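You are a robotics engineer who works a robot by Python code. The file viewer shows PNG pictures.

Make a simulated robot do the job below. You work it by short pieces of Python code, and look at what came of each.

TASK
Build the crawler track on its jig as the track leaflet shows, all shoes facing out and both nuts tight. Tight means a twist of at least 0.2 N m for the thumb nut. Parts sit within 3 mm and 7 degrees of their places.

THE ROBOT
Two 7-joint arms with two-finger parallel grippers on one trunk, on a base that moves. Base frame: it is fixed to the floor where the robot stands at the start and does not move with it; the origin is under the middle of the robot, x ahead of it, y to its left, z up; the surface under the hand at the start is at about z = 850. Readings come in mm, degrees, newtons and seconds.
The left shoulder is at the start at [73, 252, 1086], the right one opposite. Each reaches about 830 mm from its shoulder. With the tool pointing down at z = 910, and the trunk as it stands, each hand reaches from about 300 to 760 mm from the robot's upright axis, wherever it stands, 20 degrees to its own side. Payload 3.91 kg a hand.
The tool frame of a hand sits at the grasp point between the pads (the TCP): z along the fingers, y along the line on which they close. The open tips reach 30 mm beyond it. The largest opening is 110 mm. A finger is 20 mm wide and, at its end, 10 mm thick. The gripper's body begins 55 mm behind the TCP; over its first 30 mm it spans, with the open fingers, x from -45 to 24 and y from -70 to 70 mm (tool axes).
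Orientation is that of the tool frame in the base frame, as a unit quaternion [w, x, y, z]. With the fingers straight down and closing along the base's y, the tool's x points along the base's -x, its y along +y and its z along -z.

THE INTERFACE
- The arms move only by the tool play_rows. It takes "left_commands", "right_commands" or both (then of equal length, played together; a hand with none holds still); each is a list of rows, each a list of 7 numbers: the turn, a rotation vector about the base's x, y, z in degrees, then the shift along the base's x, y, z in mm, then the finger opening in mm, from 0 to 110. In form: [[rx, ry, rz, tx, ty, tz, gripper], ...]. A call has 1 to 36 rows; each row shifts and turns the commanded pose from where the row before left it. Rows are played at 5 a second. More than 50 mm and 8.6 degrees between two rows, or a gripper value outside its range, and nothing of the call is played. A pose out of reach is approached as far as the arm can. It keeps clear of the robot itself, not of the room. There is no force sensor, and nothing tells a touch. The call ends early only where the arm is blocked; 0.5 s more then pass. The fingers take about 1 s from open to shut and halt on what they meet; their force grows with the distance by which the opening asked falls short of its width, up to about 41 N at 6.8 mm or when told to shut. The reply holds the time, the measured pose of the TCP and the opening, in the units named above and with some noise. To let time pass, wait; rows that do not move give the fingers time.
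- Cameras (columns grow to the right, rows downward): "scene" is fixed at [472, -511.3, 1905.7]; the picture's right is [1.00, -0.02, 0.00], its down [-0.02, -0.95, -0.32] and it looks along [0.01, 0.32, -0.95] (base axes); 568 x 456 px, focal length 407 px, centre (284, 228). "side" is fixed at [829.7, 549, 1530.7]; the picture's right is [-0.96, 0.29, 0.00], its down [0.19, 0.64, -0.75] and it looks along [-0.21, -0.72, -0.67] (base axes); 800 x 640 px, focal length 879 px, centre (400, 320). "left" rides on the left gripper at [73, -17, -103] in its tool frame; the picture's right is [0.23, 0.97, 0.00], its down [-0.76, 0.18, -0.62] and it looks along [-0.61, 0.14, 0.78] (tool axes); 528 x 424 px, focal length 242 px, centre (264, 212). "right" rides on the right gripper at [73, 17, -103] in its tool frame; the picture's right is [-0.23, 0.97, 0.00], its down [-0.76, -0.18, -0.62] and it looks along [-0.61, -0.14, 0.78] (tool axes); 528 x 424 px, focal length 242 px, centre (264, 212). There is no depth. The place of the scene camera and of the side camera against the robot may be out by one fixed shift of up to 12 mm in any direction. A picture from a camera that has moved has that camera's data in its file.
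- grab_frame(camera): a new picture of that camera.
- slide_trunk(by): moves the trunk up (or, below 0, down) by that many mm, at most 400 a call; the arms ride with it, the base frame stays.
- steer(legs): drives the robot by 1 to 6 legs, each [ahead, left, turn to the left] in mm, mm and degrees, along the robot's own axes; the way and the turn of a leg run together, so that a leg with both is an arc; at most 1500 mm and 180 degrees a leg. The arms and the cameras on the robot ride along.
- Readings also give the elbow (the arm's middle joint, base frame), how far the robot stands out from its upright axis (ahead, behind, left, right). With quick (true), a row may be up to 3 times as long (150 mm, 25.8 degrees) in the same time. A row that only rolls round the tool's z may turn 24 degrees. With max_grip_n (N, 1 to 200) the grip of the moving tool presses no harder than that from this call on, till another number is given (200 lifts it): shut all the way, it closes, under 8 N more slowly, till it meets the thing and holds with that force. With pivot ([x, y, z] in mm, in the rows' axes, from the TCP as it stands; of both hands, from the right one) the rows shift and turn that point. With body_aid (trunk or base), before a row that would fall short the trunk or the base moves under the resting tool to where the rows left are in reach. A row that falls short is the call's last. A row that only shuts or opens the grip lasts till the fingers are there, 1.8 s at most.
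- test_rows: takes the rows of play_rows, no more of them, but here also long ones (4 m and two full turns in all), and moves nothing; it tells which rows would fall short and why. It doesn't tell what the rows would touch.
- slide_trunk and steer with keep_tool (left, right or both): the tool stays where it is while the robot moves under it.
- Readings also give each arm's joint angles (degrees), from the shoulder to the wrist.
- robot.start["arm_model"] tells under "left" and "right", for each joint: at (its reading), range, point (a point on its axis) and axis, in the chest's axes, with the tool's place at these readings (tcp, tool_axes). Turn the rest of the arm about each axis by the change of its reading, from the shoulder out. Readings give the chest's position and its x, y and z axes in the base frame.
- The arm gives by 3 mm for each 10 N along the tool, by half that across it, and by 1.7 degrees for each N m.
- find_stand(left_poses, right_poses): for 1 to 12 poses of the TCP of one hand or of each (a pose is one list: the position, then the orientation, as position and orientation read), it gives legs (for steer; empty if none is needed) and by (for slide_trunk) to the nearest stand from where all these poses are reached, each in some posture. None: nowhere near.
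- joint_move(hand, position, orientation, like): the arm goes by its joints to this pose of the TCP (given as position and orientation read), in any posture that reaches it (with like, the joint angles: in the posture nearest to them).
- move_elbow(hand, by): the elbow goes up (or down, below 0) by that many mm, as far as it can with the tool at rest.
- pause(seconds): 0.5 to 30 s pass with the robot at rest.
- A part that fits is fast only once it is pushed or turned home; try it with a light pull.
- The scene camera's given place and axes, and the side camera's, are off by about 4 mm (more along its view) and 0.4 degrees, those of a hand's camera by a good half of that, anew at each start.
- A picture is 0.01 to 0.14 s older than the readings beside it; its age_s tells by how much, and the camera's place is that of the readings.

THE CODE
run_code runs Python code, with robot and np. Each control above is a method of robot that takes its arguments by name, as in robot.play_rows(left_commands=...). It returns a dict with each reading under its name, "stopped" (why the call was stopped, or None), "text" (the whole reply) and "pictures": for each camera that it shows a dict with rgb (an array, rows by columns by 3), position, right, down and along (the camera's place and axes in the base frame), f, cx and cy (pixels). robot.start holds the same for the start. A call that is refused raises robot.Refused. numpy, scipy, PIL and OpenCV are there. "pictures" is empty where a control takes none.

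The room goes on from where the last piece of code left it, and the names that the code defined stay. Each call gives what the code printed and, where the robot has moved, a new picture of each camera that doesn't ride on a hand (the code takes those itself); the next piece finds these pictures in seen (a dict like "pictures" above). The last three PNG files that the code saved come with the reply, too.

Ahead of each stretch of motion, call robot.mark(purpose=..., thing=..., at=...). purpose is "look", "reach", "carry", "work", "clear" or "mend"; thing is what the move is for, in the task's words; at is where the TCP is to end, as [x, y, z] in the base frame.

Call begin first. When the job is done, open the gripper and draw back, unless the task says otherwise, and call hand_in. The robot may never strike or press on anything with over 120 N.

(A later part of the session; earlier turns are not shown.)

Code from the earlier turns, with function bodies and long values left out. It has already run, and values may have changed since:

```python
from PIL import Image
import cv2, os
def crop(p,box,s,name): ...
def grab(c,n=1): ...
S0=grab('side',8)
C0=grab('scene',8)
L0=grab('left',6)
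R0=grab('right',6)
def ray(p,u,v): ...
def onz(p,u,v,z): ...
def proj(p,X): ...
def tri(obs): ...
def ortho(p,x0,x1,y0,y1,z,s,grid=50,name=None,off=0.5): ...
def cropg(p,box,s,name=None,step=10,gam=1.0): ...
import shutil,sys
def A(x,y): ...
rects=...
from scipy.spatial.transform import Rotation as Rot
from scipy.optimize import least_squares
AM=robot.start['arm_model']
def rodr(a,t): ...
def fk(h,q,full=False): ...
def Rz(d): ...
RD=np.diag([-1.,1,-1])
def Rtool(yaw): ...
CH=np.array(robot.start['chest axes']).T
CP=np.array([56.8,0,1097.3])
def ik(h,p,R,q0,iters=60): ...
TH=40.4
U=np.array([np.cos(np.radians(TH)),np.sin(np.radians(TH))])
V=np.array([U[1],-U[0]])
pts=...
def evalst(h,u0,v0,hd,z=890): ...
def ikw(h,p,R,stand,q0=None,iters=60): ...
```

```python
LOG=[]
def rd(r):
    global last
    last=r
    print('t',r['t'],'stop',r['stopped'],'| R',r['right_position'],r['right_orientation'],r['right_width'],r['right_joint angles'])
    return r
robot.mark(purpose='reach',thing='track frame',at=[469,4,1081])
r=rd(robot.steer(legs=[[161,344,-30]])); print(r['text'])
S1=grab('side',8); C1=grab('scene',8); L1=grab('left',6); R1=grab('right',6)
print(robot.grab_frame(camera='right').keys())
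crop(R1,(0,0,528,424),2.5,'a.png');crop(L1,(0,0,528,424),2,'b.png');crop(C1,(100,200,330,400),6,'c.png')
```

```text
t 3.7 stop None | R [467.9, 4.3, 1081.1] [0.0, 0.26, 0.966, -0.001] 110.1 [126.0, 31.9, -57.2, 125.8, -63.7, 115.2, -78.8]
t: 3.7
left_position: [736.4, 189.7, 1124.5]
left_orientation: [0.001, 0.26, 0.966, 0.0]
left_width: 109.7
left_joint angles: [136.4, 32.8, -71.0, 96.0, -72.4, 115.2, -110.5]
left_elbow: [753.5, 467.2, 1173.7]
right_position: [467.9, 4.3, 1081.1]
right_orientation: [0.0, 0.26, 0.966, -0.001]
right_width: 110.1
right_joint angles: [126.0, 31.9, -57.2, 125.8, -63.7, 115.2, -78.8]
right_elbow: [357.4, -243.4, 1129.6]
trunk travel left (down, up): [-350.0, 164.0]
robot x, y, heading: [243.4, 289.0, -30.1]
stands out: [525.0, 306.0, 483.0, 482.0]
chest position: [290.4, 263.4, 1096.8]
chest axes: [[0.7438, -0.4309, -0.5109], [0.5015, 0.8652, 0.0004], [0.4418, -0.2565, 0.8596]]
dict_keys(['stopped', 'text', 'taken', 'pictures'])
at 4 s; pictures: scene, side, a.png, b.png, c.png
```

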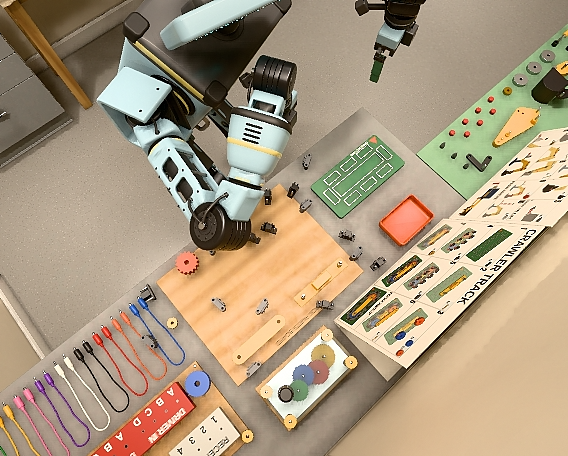

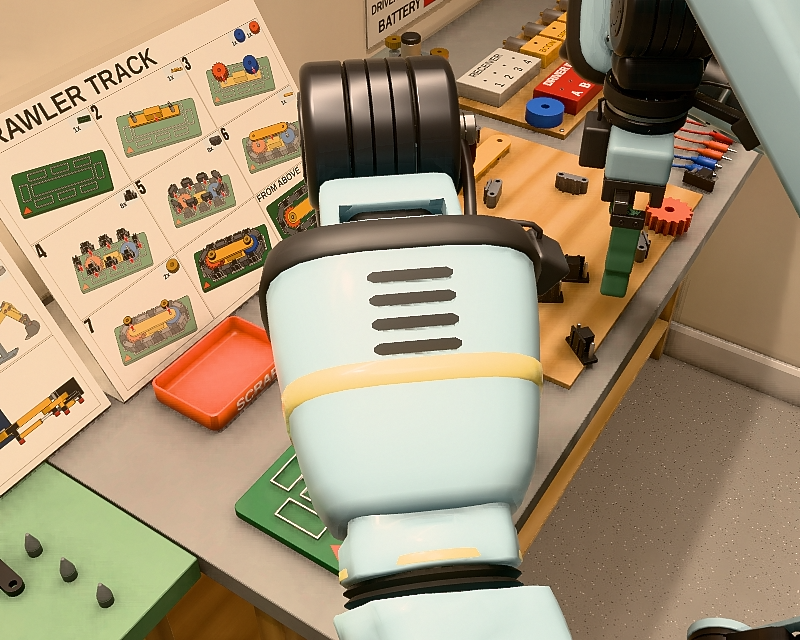

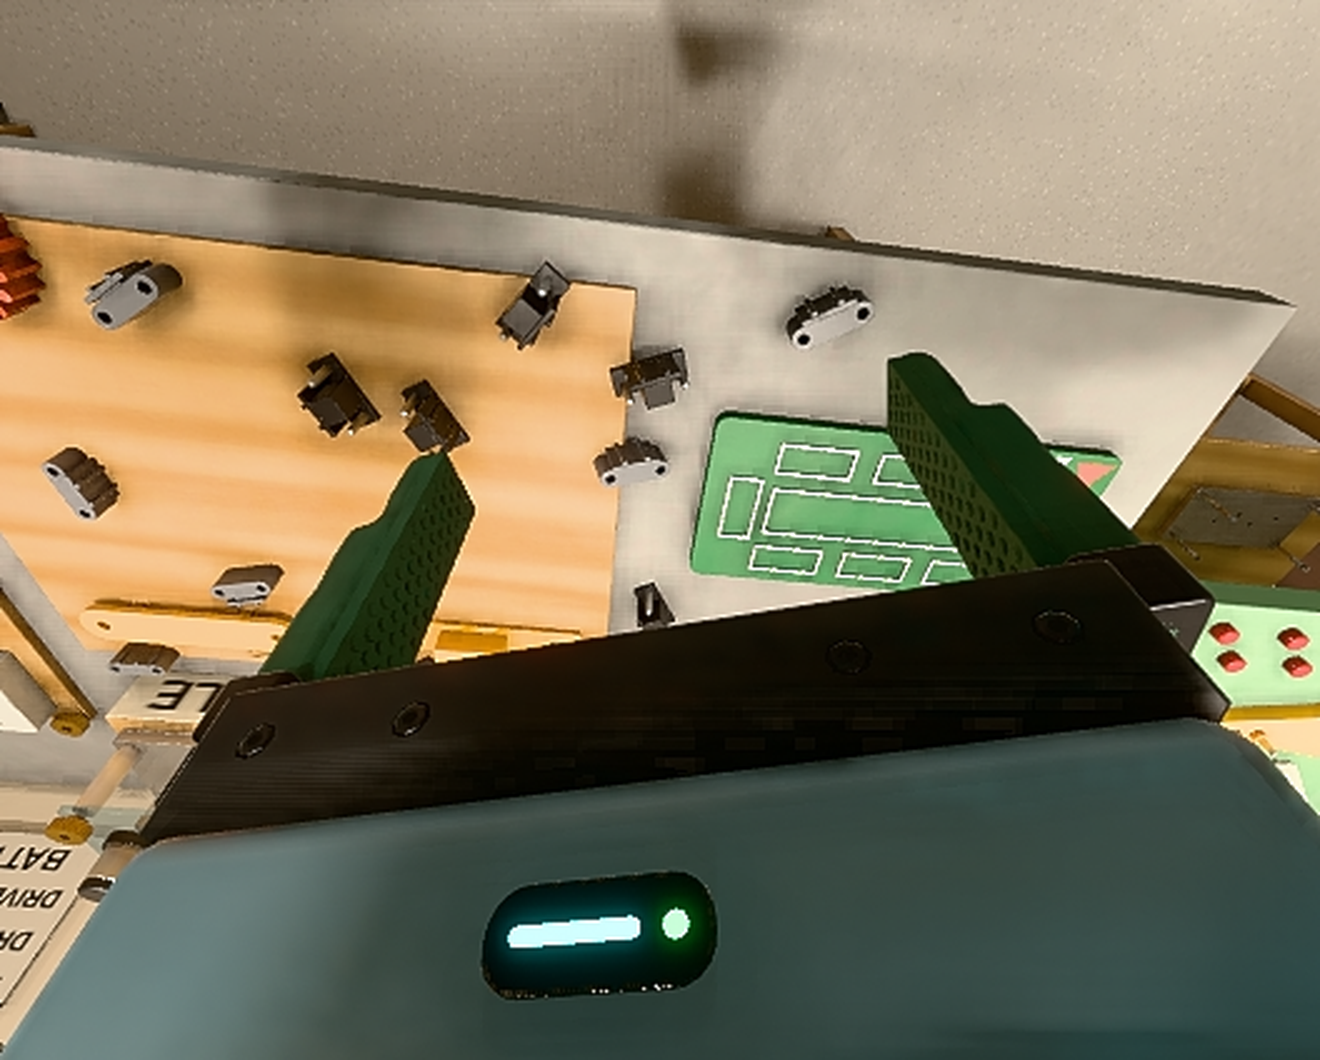

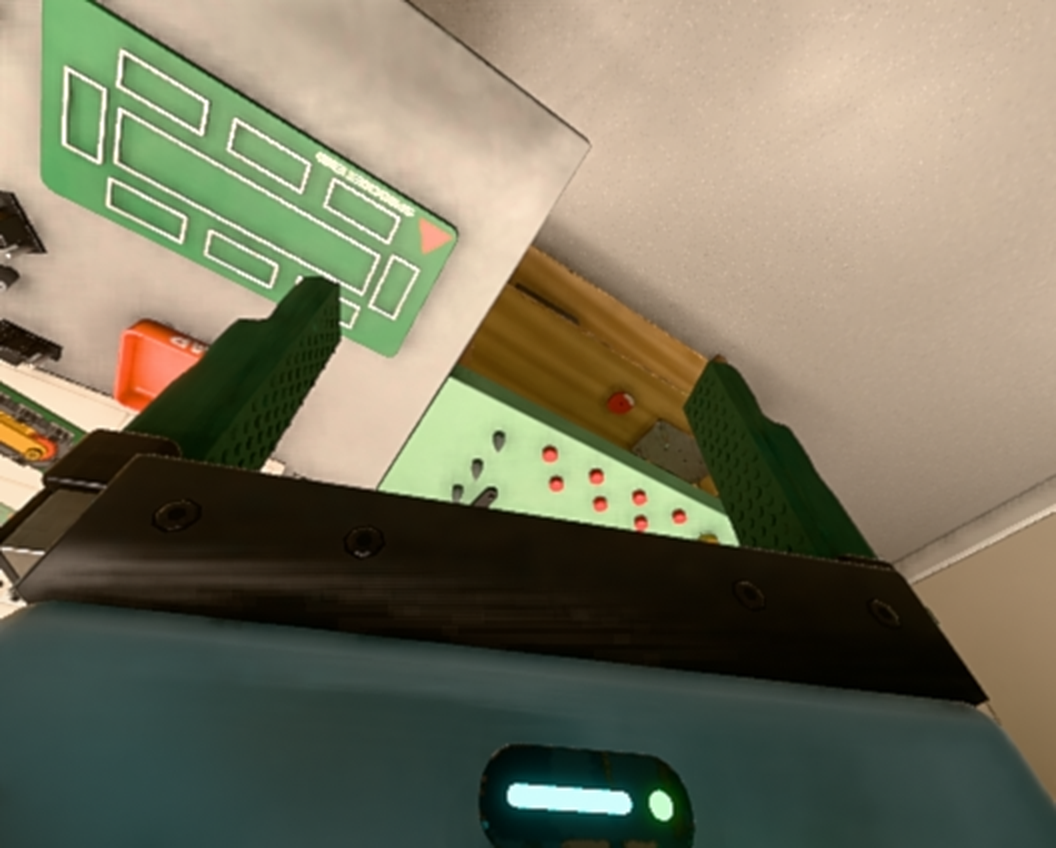

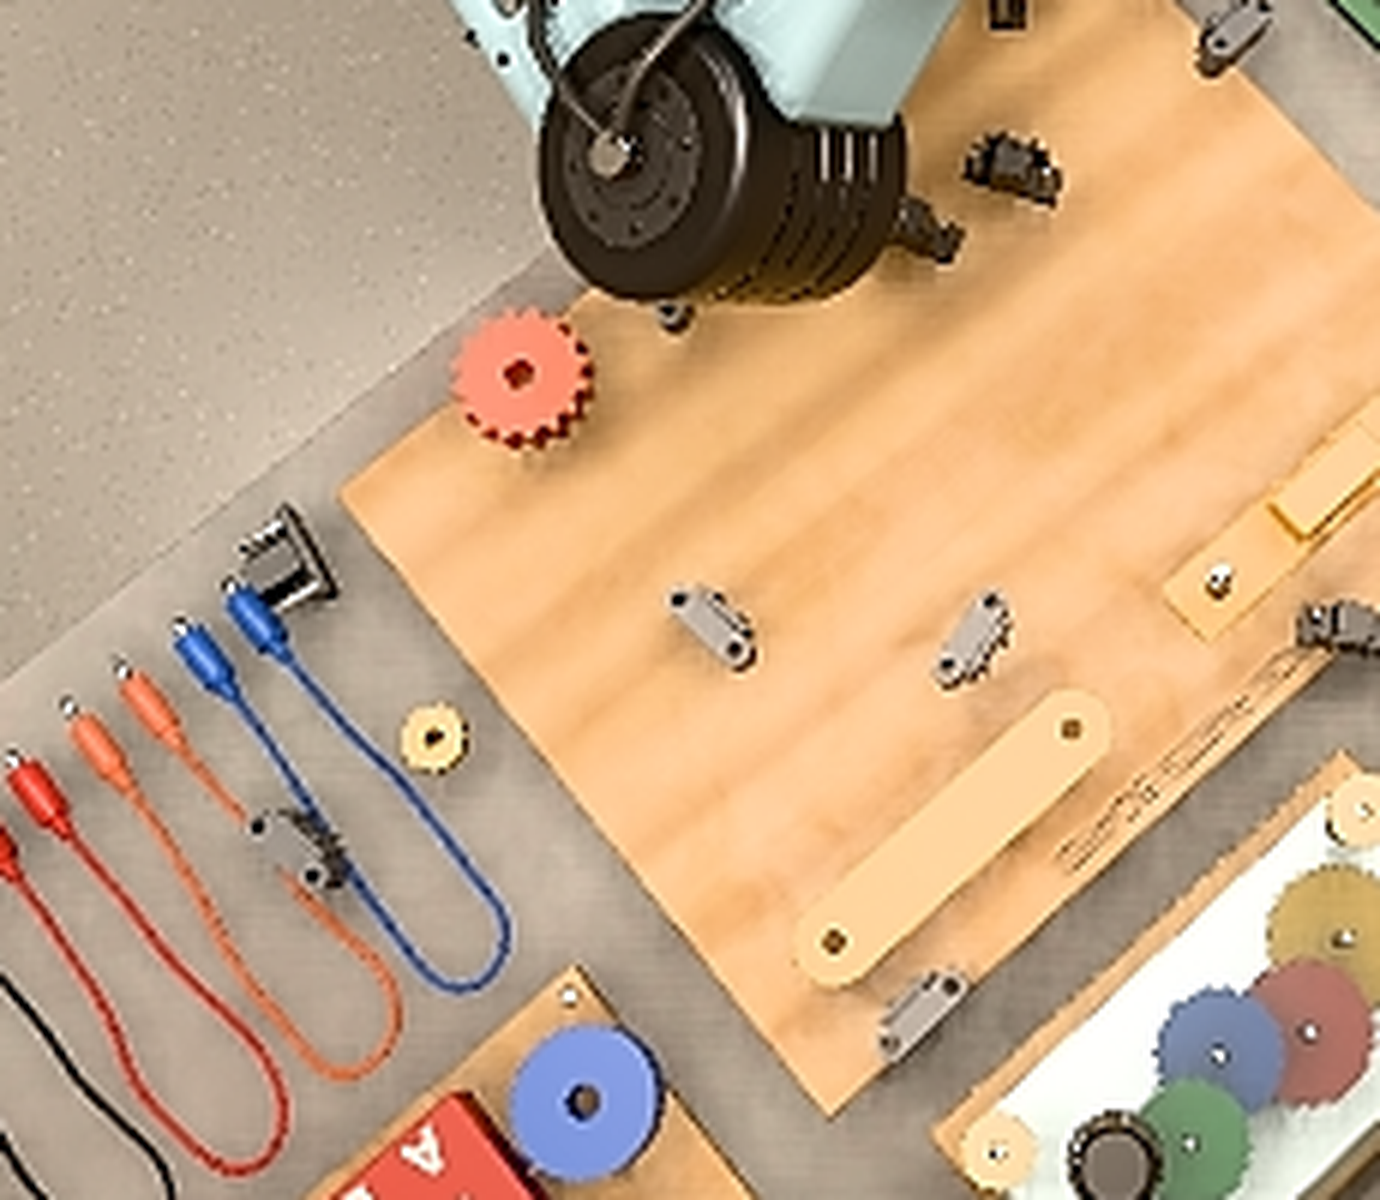

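```python
ps=[robot.grab_frame(camera='right')['pictures']['right'] for i in range(8)]
print(np.array([p['position'] for p in ps])); print(np.array([p['along'] for p in ps]))
print(np.std([p['rgb'].astype(float) for p in ps],axis=0).mean())
print(robot.grab_frame(camera='right')['text'])
cropg(R1,(0,90,280,280),5,'a.png',gam=0.7)
cropg(S1,(640,140,740,250),10,'b.png',gam=0.6)
cropg(S0,(430,110,680,280),5.5,'c.png',gam=0.7)
```

```text
[[ 414.3   55.4 1184.1]
 [ 414.3   55.4 1184.1]
 [ 414.3   55.4 1184.1]
 [ 414.3   55.4 1184.1]
 [ 414.3   55.4 1184.1]
 [ 414.3   55.4 1184.1]
 [ 414.3   55.4 1184.1]
 [ 414.3   55.4 1184.1]]
[[ 0.4548 -0.4267 -0.7817]
 [ 0.4548 -0.4267 -0.7817]
 [ 0.4548 -0.4267 -0.7817]
 [ 0.4548 -0.4267 -0.7817]
 [ 0.4548 -0.4267 -0.7817]
 [ 0.4548 -0.4267 -0.7817]
 [ 0.4548 -0.4267 -0.7817]
 [ 0.4548 -0.4267 -0.7817]]
3.990698903265739
taken
at 4 s; pictures: a.png, b.png, c.png
```

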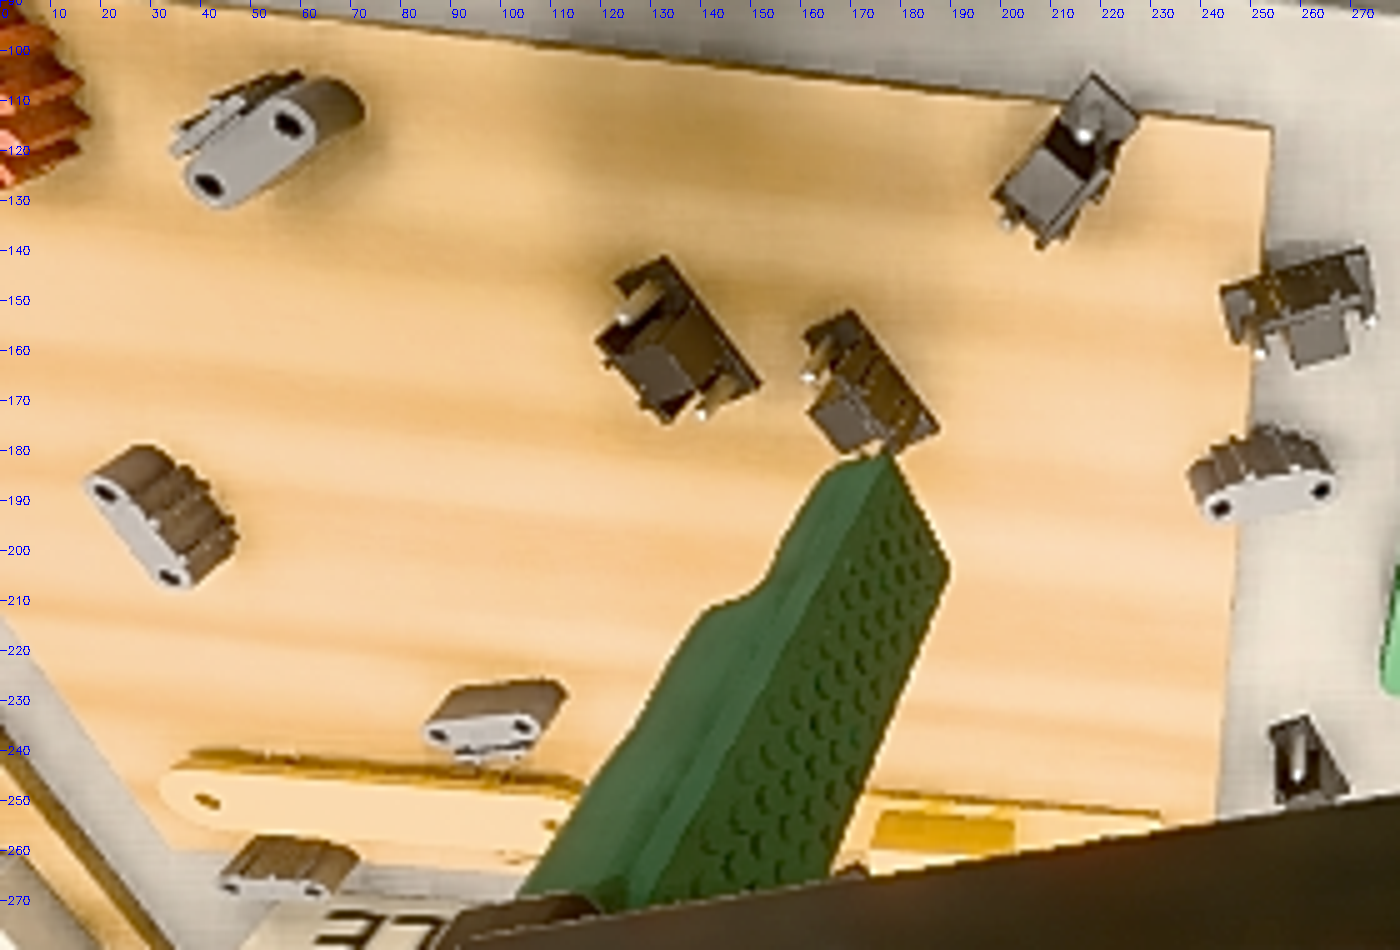

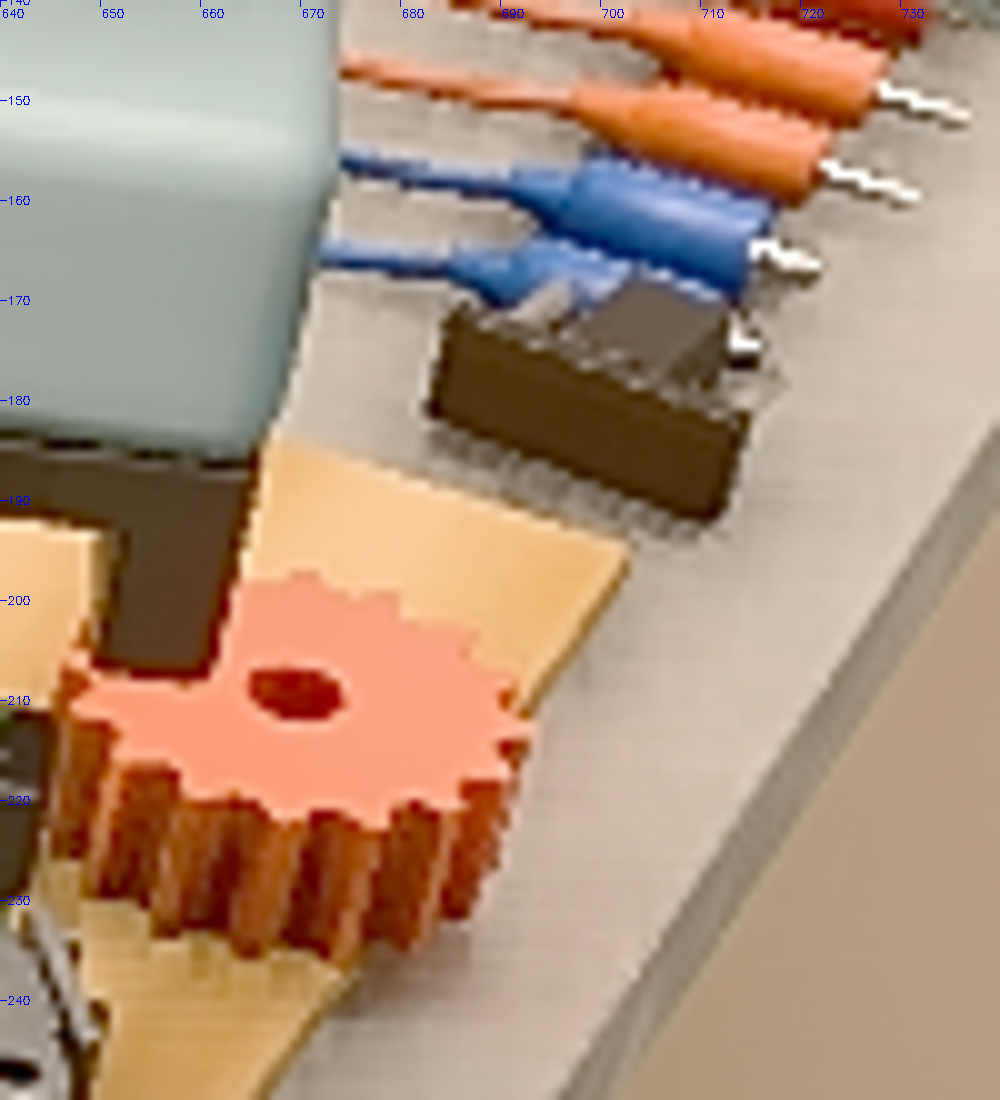

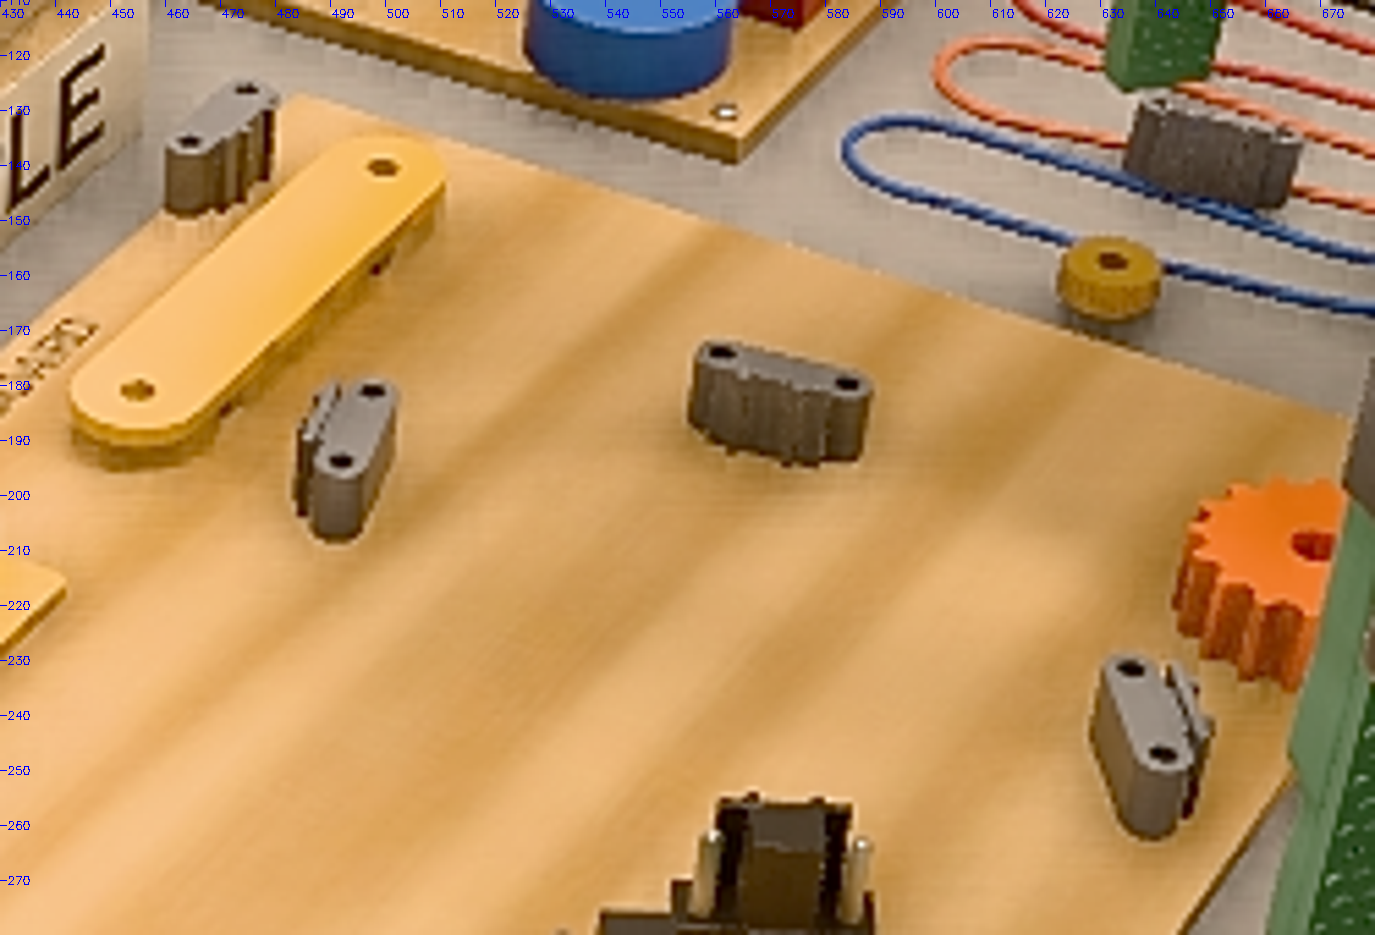

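```python
from scipy.ndimage import map_coordinates, gaussian_filter
VW={'S0':S0,'C0':C0,'R0':R0,'L0':L0,'S1':S1,'C1':C1,'R1':R1,'L1':L1}
CAMOF={'S':'side','C':'scene','R':'right','L':'left'}
for k,v in VW.items(): v['cam']=CAMOF[k[0]]; v['name']=k
def blob(p,u,v,r=3.0,sign=-1):
    g=p['rgb'].astype(float).mean(2)*sign
    for it in range(4):
        x0,x1,y0,y1=int(u-r-1),int(u+r+2),int(v-r-1),int(v+r+2)
        Y,X=np.mgrid[y0:y1,x0:x1]+0.5; G=g[y0:y1,x0:x1]; m=(X-u)**2+(Y-v)**2<r*r
        hi=G[m].max(); lo=np.percentile(G[m],15); w=np.clip(G-(lo+0.35*(hi-lo)),0,0.5*(hi-lo))*m
        u,v=(w*X).sum()/w.sum(),(w*Y).sum()/w.sum()
    return u,v
def cS(x,y): return (430+x/5.5,110+y/5.5)
def cR1(x,y): return (x/5,90+y/5)
def cR0(x,y): return (x/3.6,y/3.6)
def cC1(x,y): return (100+x/6,200+y/6)
def cC0(x,y): return (130+x/4.5,120+y/4.5)
FE={
'G7a':{'S0':cS(1163,754),'R1':cR1(289,123),'R0':cR0(744,294)},
'G7b':{'S0':cS(1130,668),'R1':cR1(208,185),'R0':cR0(642,290),'C1':cC1(675,312)},
'G6a':{'S0':cS(847,384),'R1':cR1(106,492),'R0':cR0(316,412),'C1':cC1(680,599)},
'G6b':{'S0':cS(721,352),'R1':cR1(171,576),'R0':cR0(308,492),'C1':cC1(735,649)},
'G4a':{'S0':cS(341,461),'R1':cR1(521,726),'R0':cR0(510,717),'C1':cC1(992,601)},
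'G4b':{'S0':cS(372,390),'R1':cR1(438,734),'R0':cR0(431,693),'C1':cC1(946,665)},
'G5a':{'S0':cS(189,141),'R1':cR1(313,890),'R0':cR0(186,749),'C1':cC1(949,986)},
'G5b':{'S0':cS(247,90),'R1':cR1(232,887),'R0':cR0(102,716),'C1':cC1(890,1041)},
'G2a':{'S0':(455+158/8,240+908/8),'R1':cR1(1321,490),'R0':cR0(1157,799)},
'G2b':{'S0':(455+247/8,240+716/8),'R1':cR1(1221,508),'R0':cR0(1112,799)},
'G1a':{'S0':(250+879/3.2,100+1131/3.2),'R1':(863/2.5,313/2.5),'C0':cC0(806,158)},
'G1b':{'S0':(250+869/3.2,100+1051/3.2),'R1':(803/2.5,339/2.5),'C0':cC0(792,201)},
'CVa':{'S0':cS(138,390),'R0':cR0(453,785),'C1':cC1(1071,729)},
'CVb':{'S0':cS(382,167),'R0':cR0(146,646),'R1':cR1(207,800),'C1':cC1(833,941)},
'N1':{'S0':cS(1111,261),'C1':cC1(433,738)},
'SP':{'S1':(669.5,209.3),'R0':cR0(445,70),'C1':cC1(518,372)},
}
PTS={}
for k,d in FE.items():
    PTS[k]={}
    for vn,(u,v) in d.items():
        r={'S':4.2,'R':3.5,'C':2.0}[vn[0]]
        if k=='SP': uu,vv=u,v
        else: uu,vv=blob(VW[vn],u,v,r)
        if np.hypot(uu-u,vv-v)>1: print('far',k,vn,uu-u,vv-v); uu,vv=u,v
        PTS[k][vn]=(uu,vv)
    X,res=tri([(VW[vn],*q) for vn,q in PTS[k].items()]); print(k,X.round(1),[list(r) for r in res] if 0 else np.array(res).ravel())
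```

```text
far G7a S0 -0.12702108849885008 2.2221482755954867
G7a [ 306.5 -188.9  884.9] [-2.8  1.  -4.3 -0.9  1.8 -0.4]
far G7b C1 -1.1310118759739964 -0.2621043581063418
G7b [ 295.5 -222.8  880.9] [-2.8  1.8 -5.5 -1.1 -1.7 -3.   1.6 -0.8]
far G6a S0 0.05359043642022243 2.9662418833384265
far G6a R0 0.2161575137548084 0.9850487922184215
G6a [ 304.  -348.   879.7] [-1.   2.9 -6.  -0.1 -3.1 -2.4  2.7 -0.6]
far G6b S0 -0.44464262924725517 1.984599572163944
G6b [ 328.1 -369.1  881.1] [-0.9  2.5 -5.  -0.3 -3.3 -1.9  2.7 -0.7]
far G4a S0 0.3311979990812688 2.595987953652184
G4a [ 434.2 -350.8  881.3] [ 0.1  2.3 -3.7 -0.2 -1.8 -0.4  2.4 -0.8]
far G4b R1 0.40156294819838934 -1.6860224623237912
G4b [ 415.6 -376.8  881.1] [ 0.3  2.5 -3.5  0.1 -2.1 -0.5  2.3 -0.7]
far G5a S0 -0.3426028601123221 3.4449624773551193
far G5a R1 -0.00662436409387368 -2.910152617471738
far G5a R0 0.7677105412425007 -1.0759106122272897
G5a [ 417.7 -503.5  879.5] [ 0.3  3.1 -3.3  0.4 -3.4 -0.4  2.7 -0.7]
far G5b R1 1.3334408602150631 -3.135546123372933
G5b [ 393.9 -524.3  879.4] [ 0.1  3.3 -3.8 -0.1 -3.9 -0.   2.9 -0.7]
far G2a R0 -1.176974771003529 -3.023052235950729
G2a [557.7 -82.5 872.5] [-0.7  1.2 -1.9 -1.7  0.5  2. ]
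far G2b R0 -0.2429766069395214 -3.366062149499953
G2b [ 538.2 -103.3  885.2] [-0.9  0.5 -1.2 -0.6  0.6  0.6]
G1a [558.9  59.2 873.5] [-0.7 -1.7 -1.3 -2.9  1.1 -0.4]
G1b [549.2  28.8 873.3] [-0.5 -1.4 -1.8 -2.6  1.3 -0.5]
CVa [ 465.3 -403.5  876.1] [ 1.3  1.  -3.1 -0.7  1.8 -0.8]
CVb [ 370.8 -485.7  874.3] [-0.7  2.7 -3.7 -1.  -3.8  0.1  2.6 -0.8]
N1 [ 197.  -403.2  868.4] [ 1.2 -0.2  0.6  0.3]
SP [ 231.2 -250.1  886.3] [-0.8  0.2 -5.4 -7.4  2.  -0.6]
at 4 s; pictures: none, as the robot has not moved
```

```python
for k,d in FE.items(): PTS[k]=dict(d)
CAL={c:np.zeros(6) for c in ['side','scene','right','left']}
def corr(v,cal=None,extra=None):
    c=(CAL if cal is None else cal)[v['cam']]
    if extra is not None: c=c+extra
    R=np.stack([v['right'],v['down'],v['along']],1); uu,_,vt=np.linalg.svd(R); R=uu@vt
    R2=R@Rot.from_rotvec(np.radians(c[3:6])).as_matrix()
    o=dict(v); o.update(position=v['position']+R@c[:3],right=R2[:,0],down=R2[:,1],along=R2[:,2]); return o
JG=dict(x=695.5,y=-7.6,z=858.,yaw=40.4,s=65.3,h=41.35,e=106.7,L=48.8,W=21.,FL=175.3,FW=36.2)
def jigrects(J):
    r=[(a*J['s'],b*J['h'],J['L'],J['W']) for a in(-1,0,1) for b in (-1,1)]
    return r+[(a*J['e'],0,J['W'],J['L']) for a in(-1,1)]+[(0,0,J['FL'],J['FW'])]
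def jigsamples(J,dens=3.0):
    Pp=[];T=[]
    for (cx,cy,L,W),(_,_,L0_,W0_) in zip(jigrects(J),jigrects(JG0)):
        for ax,(l,w,l0) in enumerate([(L,W,L0_),(W,L,W0_)]):
            n=int((l0-7)/dens)+1; t=np.linspace(-1,1,n)*(l/2-3.5)
            for s in(-1,1):
                q=np.stack([t,np.full(n,s*w/2)],1); tt=np.array([1.,0])
                if ax: q=q[:,::-1]; tt=tt[::-1]
                Pp.append(q+[cx,cy]); T.append(np.tile(tt,(n,1)))
    Pp=np.vstack(Pp);T=np.vstack(T); R=Rz(J['yaw'])[:2,:2]
    return np.c_[Pp@R.T+[J['x'],J['y']],np.full(len(Pp),J['z'])],np.c_[T@R.T,np.zeros(len(T))]
JG0=dict(JG)
def samp(img,uv): return map_coordinates(img,[uv[...,1]-0.5,uv[...,0]-0.5],order=1,mode='nearest')
def ridge(v,X,T,rng=4,vis=None,wid=2.0):
    uv=proj(v,X); t=proj(v,X+T*0.5)-uv; t/=np.linalg.norm(t,axis=1)[:,None]; n=np.stack([-t[:,1],t[:,0]],1)
    rgb=v['rgb'].astype(float); g=(rgb[...,0]+rgb[...,2])/2
    wpx=np.abs(((proj(v,X+np.cross([0,0,1.],T)*wid)-uv)*n).sum(1))
    s=np.arange(-rng-5,rng+5.01,0.25); Q=uv[:,None]+n[:,None]*s[None,:,None]
    pr=sum(samp(g,Q+t[:,None]*a) for a in(-1,0,1))/3
    gr=samp(rgb[...,1],Q)-samp(rgb[...,0],Q)
    idx=[];pos=[]
    H,W=g.shape
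    for i in range(len(X)):
        if not(5<uv[i,0]<W-5 and 5<uv[i,1]<H-5): continue
        if vis is not None and not vis[i]: continue
        p=pr[i]; m=np.abs(s)<=rng; k=np.argmax((p-3*np.abs(s))*m-1e3*~m)
        hw=int((wpx[i]/2+1.5)*4); 
        lo=max(p[max(0,k-2*hw):k].min(),p[k:k+2*hw].min())
        if p[k]-lo<45 or p[k]<150: continue
        th=lo+0.5*(p[k]-lo); a=k;b=k
        while a>0 and p[a]>th:a-=1
        while b<len(p)-1 and p[b]>th:b+=1
        if a==0 or b==len(p)-1: continue
        sa=s[a]+0.25*(th-p[a])/(p[a+1]-p[a]); sb=s[b]-0.25*(th-p[b])/(p[b-1]-p[b])
        if sb-sa>wpx[i]*1.6+1.6: continue
        if max(gr[i,max(0,a-8)],gr[i,min(len(p)-1,b+8)])<12: continue
        idx.append(i); pos.append(uv[i]+n[i]*(sa+sb)/2)
    idx=np.array(idx,int); return idx,np.array(pos).reshape(-1,2),n[idx]
def overlay(v,Xs,box,s,name=None,gam=0.8,cols=None):
    im=cropg(v,box,s,gam=gam,step=20)
    for j,X in enumerate(Xs):
        uv=proj(v,X) if X.shape[1]==3 else X
        for u,w in uv: cv2.circle(im,(int(round((u-box[0])*s*16-8)),int(round((w-box[1])*s*16-8))),14,(cols or [(255,0,0),(0,0,255),(255,0,255),(0,255,255)])[j%4],-1,cv2.LINE_AA,4)
    if name: Image.fromarray(im).save(name)
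    return im
RID={}
JK=list(JG.keys())
def BA(verbose=True):
    global JG
    cams=list(CAL); names=list(PTS); hv=[n for n in VW if n[0] in 'RL' and (n in RID or any(n in d for d in PTS.values()))]
    X0=[tri([(corr(VW[vn]),*q) for vn,q in PTS[k].items()])[0] for k in names]
    x0=np.r_[np.concatenate([CAL[c] for c in cams]),[JG[k] for k in JK],np.zeros(6*len(hv)),np.ravel(X0)]
    def unpack(x):
        cal={c:x[6*i:6*i+6] for i,c in enumerate(cams)}; J=dict(zip(JK,x[24:24+len(JK)])); o=24+len(JK)
        ex={n:x[o+6*i:o+6*i+6] for i,n in enumerate(hv)}; return cal,J,ex,x[o+6*len(hv):].reshape(-1,3)
    def f(x,rep=False):
        cal,J,ex,X=unpack(x); r=[]; vs={n:corr(v,cal,ex.get(n)) for n,v in VW.items() if n[0] in 'SC' or n in hv}; st={}
        for k,Xk in zip(names,X):
            for vn,q in PTS[k].items(): e=proj(vs[vn],Xk)-q; r.append(e/0.35); st.setdefault(vn,[]).append(e)
        Xj,_=jigsamples(J)
        for vn,(idx,pos,n) in RID.items():
            e=((proj(vs[vn],Xj[idx])-pos)*n).sum(1); r.append(e/0.3/np.sqrt(max(1,len(idx)/30))); st[vn+'j']=e
        for c in cams: r.append(cal[c]/([8,8,9,.3,.3,.3] if c[0]=='s' else [1.5,1.5,1.8,.17,.17,.17]))
        for n in hv: r.append(ex[n]/[.25,.25,.25,.04,.04,.04])
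        if rep: print({k:(len(e),round(float(np.sqrt(np.mean(np.square(e)))),2)) for k,e in st.items()})
        return np.concatenate(r)
    s=least_squares(f,x0,loss='soft_l1',f_scale=2.0,x_scale=1.0,max_nfev=30); cal,J,ex,X=unpack(s.x)
    CAL.update({c:v.copy() for c,v in cal.items()}); JG={k:float(v) for k,v in J.items()}
    if verbose:
        f(s.x,True); sd=np.sqrt(np.diag(np.linalg.pinv(s.jac.T@s.jac)))
        for i,c in enumerate(cams): print(c,CAL[c].round(2),sd[6*i:6*i+6].round(2))
        print({k:round(v,2) for k,v in JG.items()},sd[24:28].round(2))
    return dict(zip(names,X))
Xj,Tj=jigsamples(JG); RID['S0']=ridge(corr(S0),Xj,Tj)
XP=BA(); print({k:v.round(1).tolist() for k,v in XP.items()})
Xj,Tj=jigsamples(JG)
a=overlay(corr(R1),[Xj],(260,150,460,250),6); b=overlay(corr(L1),[Xj],(20,10,220,180),6)
Image.fromarray(np.vstack([a,b])).save('a.png')
```

```text
{'S0': (15, 0.09), 'R1': (13, 0.21), 'R0': (13, 0.47), 'C1': (11, 0.26), 'C0': (2, 0.08), 'S1': (1, 0.1), 'S0j': (438, 0.06)}
side [-3.290e+00  3.090e+00  1.321e+01 -6.000e-02 -1.000e-02  1.400e-01] [2.94 2.88 4.32 0.14 0.16 0.15]
scene [ 6.87  1.77  0.82  0.04  0.13 -0.25] [4.62 4.43 4.11 0.23 0.24 0.16]
right [-0.02 -0.34 -1.01 -0.04 -0.03  0.02] [1.12 1.46 1.74 0.13 0.12 0.13]
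left [-0. -0.  0. -0. -0.  0.] [1.5  1.5  1.8  0.17 0.17 0.17]
{'x': 793.46, 'y': 385.47, 'z': 1331.96, 'yaw': 40.31, 's': 18.17, 'h': 11.56, 'e': 29.7, 'L': 13.44, 'W': 5.78, 'FL': 48.62, 'FW': 10.05} [4.38250e+02 1.82901e+03 2.21288e+03 1.60000e-01]
{'G7a': [306.4, -192.9, 876.0], 'G7b': [298.0, -224.2, 875.9], 'G6a': [307.2, -350.3, 875.1], 'G6b': [331.0, -371.6, 875.5], 'G4a': [437.8, -353.4, 876.4], 'G4b': [419.2, -379.8, 876.1], 'G5a': [421.1, -505.8, 875.3], 'G5b': [397.4, -526.6, 875.6], 'G2a': [561.6, -83.2, 869.3], 'G2b': [541.5, -104.6, 880.3], 'G1a': [564.0, 59.1, 870.0], 'G1b': [554.4, 28.6, 869.3], 'CVa': [470.5, -405.5, 870.1], 'CVb': [373.8, -487.6, 869.9], 'N1': [204.4, -404.1, 860.2], 'SP': [235.5, -252.0, 878.3]}
at 4 s; pictures: a.png
```

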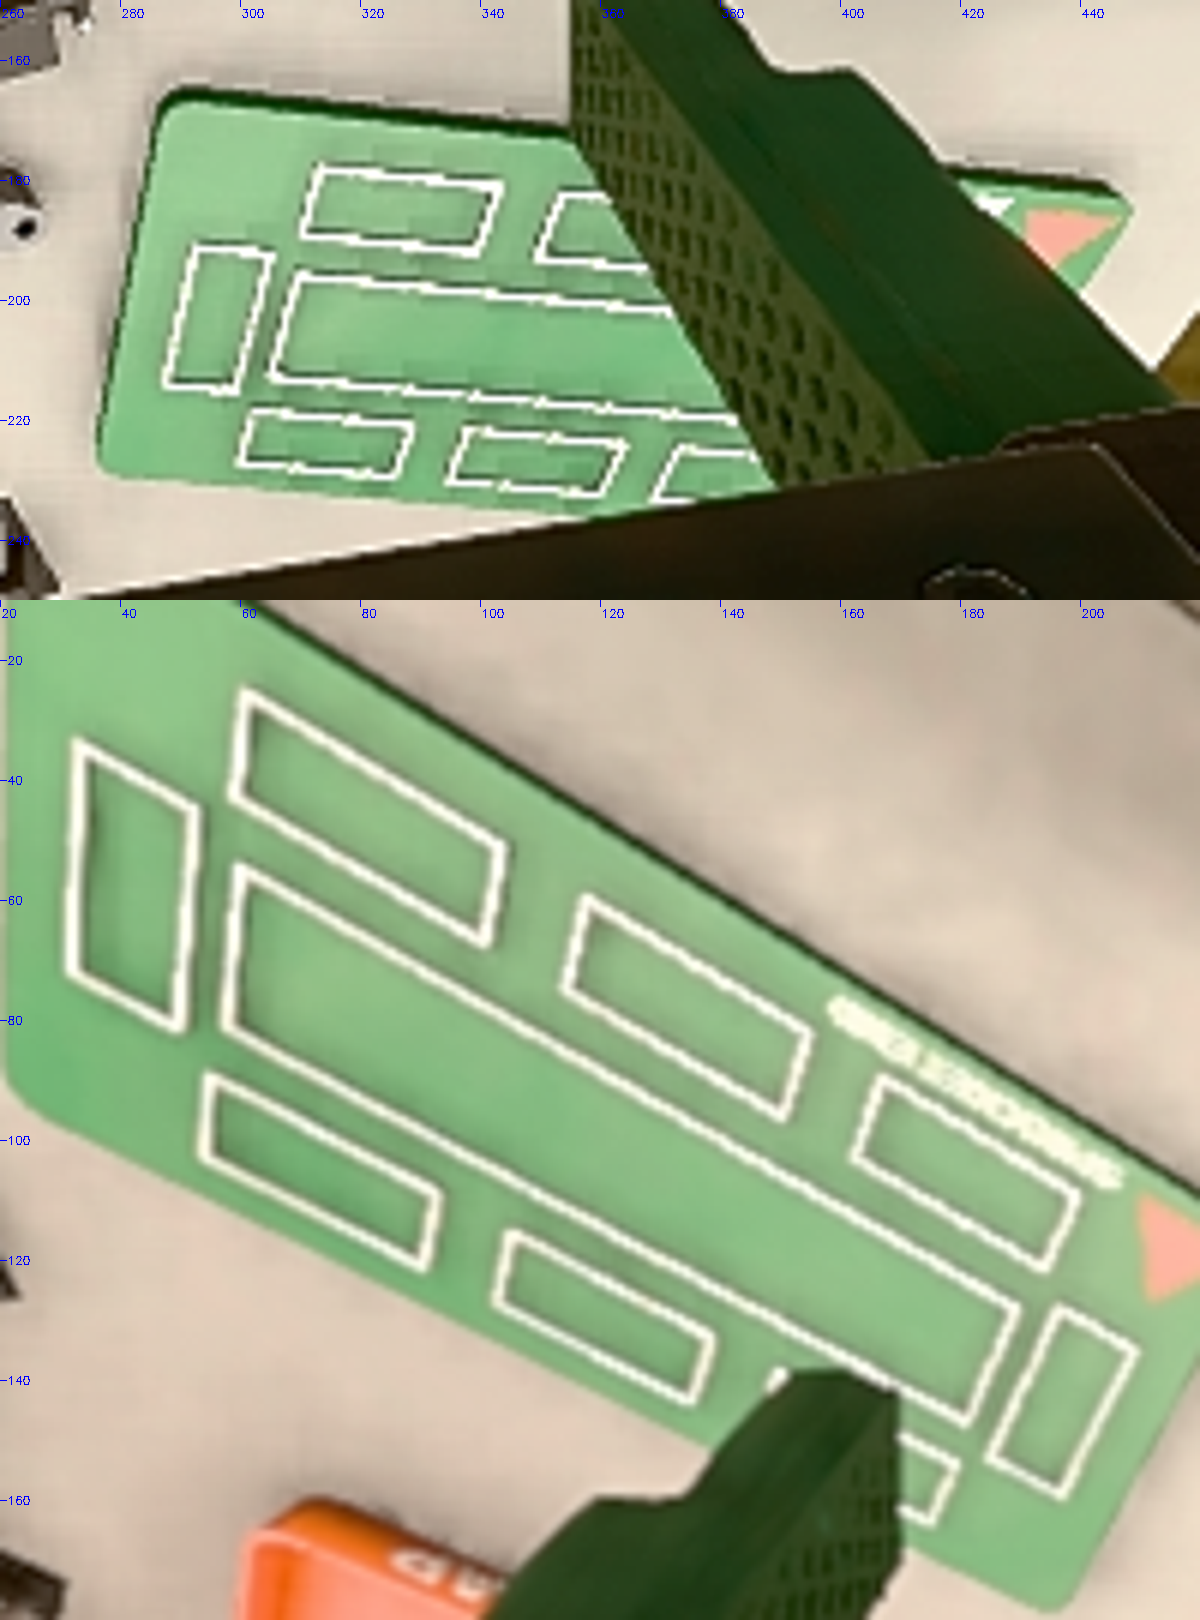

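```python
c=corr(S0)['position']; k=64/JG['s']
JG.update(x=c[0]+(JG['x']-c[0])*k,y=c[1]+(JG['y']-c[1])*k,z=c[2]+(JG['z']-c[2])*k)
for n in ['s','h','e','L','W','FL','FW']: JG[n]*=k
print(JG)
for it in range(2):
    Xj,Tj=jigsamples(JG)
    for n in ['S0','C0','R1','L1','L0']: RID[n]=ridge(corr(VW[n]),Xj,Tj,rng={'C':1.5}.get(n[0],3 if it==0 else 1.5))
    XP=BA(it==1)
print({k:v.round(1).tolist() for k,v in XP.items()})
Xj,Tj=jigsamples(JG)
a=overlay(corr(R1),[Xj],(260,150,460,250),6); b=overlay(corr(L1),[Xj],(20,10,220,150),6)
Image.fromarray(np.vstack([a,b])).save('a.png')
```

```text
{'x': np.float64(699.7089615132986), 'y': np.float64(-5.799700068181778), 'z': np.float64(858.5698083309803), 'yaw': 40.314655436917505, 's': 64.0, 'h': 40.73966935388305, 'e': 104.62115383819558, 'L': 47.335934091998354, 'W': 20.34976591828941, 'FL': 171.2767816156929, 'FW': 35.40195721241845}
{'S0': (15, 0.18), 'R1': (13, 0.28), 'R0': (13, 0.57), 'C1': (11, 0.34), 'C0': (2, 0.73), 'S1': (1, 0.1), 'S0j': (438, 0.14), 'C0j': (288, 0.35), 'R1j': (201, 0.27), 'L1j': (412, 0.11), 'L0j': (277, 0.15)}
side [ 3.71 -1.45  6.54 -0.17 -0.34  0.26] [2.42 2.46 3.08 0.13 0.14 0.12]
scene [ 7.22  0.2  -5.59  0.08  0.14 -0.08] [4.19 4.38 3.46 0.22 0.21 0.13]
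right [ 2.65  0.56 -5.16  0.04 -0.15 -0.2 ] [1.19 1.28 1.69 0.12 0.12 0.12]
left [-1.3  -3.25  1.25 -0.09 -0.06  0.11] [1.4  1.49 1.53 0.11 0.13 0.12]
{'x': 698.67, 'y': -2.87, 'z': 864.57, 'yaw': 40.39, 's': 63.98, 'h': 40.82, 'e': 104.6, 'L': 47.31, 'W': 20.36, 'FL': 171.83, 'FW': 35.43} [0.96 0.99 1.94 0.12]
{'G7a': [305.3, -191.1, 879.7], 'G7b': [296.9, -222.5, 879.5], 'G6a': [306.4, -349.1, 878.8], 'G6b': [330.3, -370.5, 879.1], 'G4a': [437.3, -352.0, 880.1], 'G4b': [418.8, -378.6, 879.8], 'G5a': [420.9, -505.1, 879.1], 'G5b': [397.2, -526.1, 879.4], 'G2a': [560.3, -80.9, 873.8], 'G2b': [540.2, -102.0, 884.7], 'G1a': [562.5, 61.8, 874.9], 'G1b': [553.0, 31.3, 874.1], 'CVa': [470.2, -404.3, 874.0], 'CVb': [373.4, -486.9, 873.5], 'N1': [203.8, -402.9, 863.4], 'SP': [234.3, -250.6, 881.6]}
at 4 s; pictures: a.png
```

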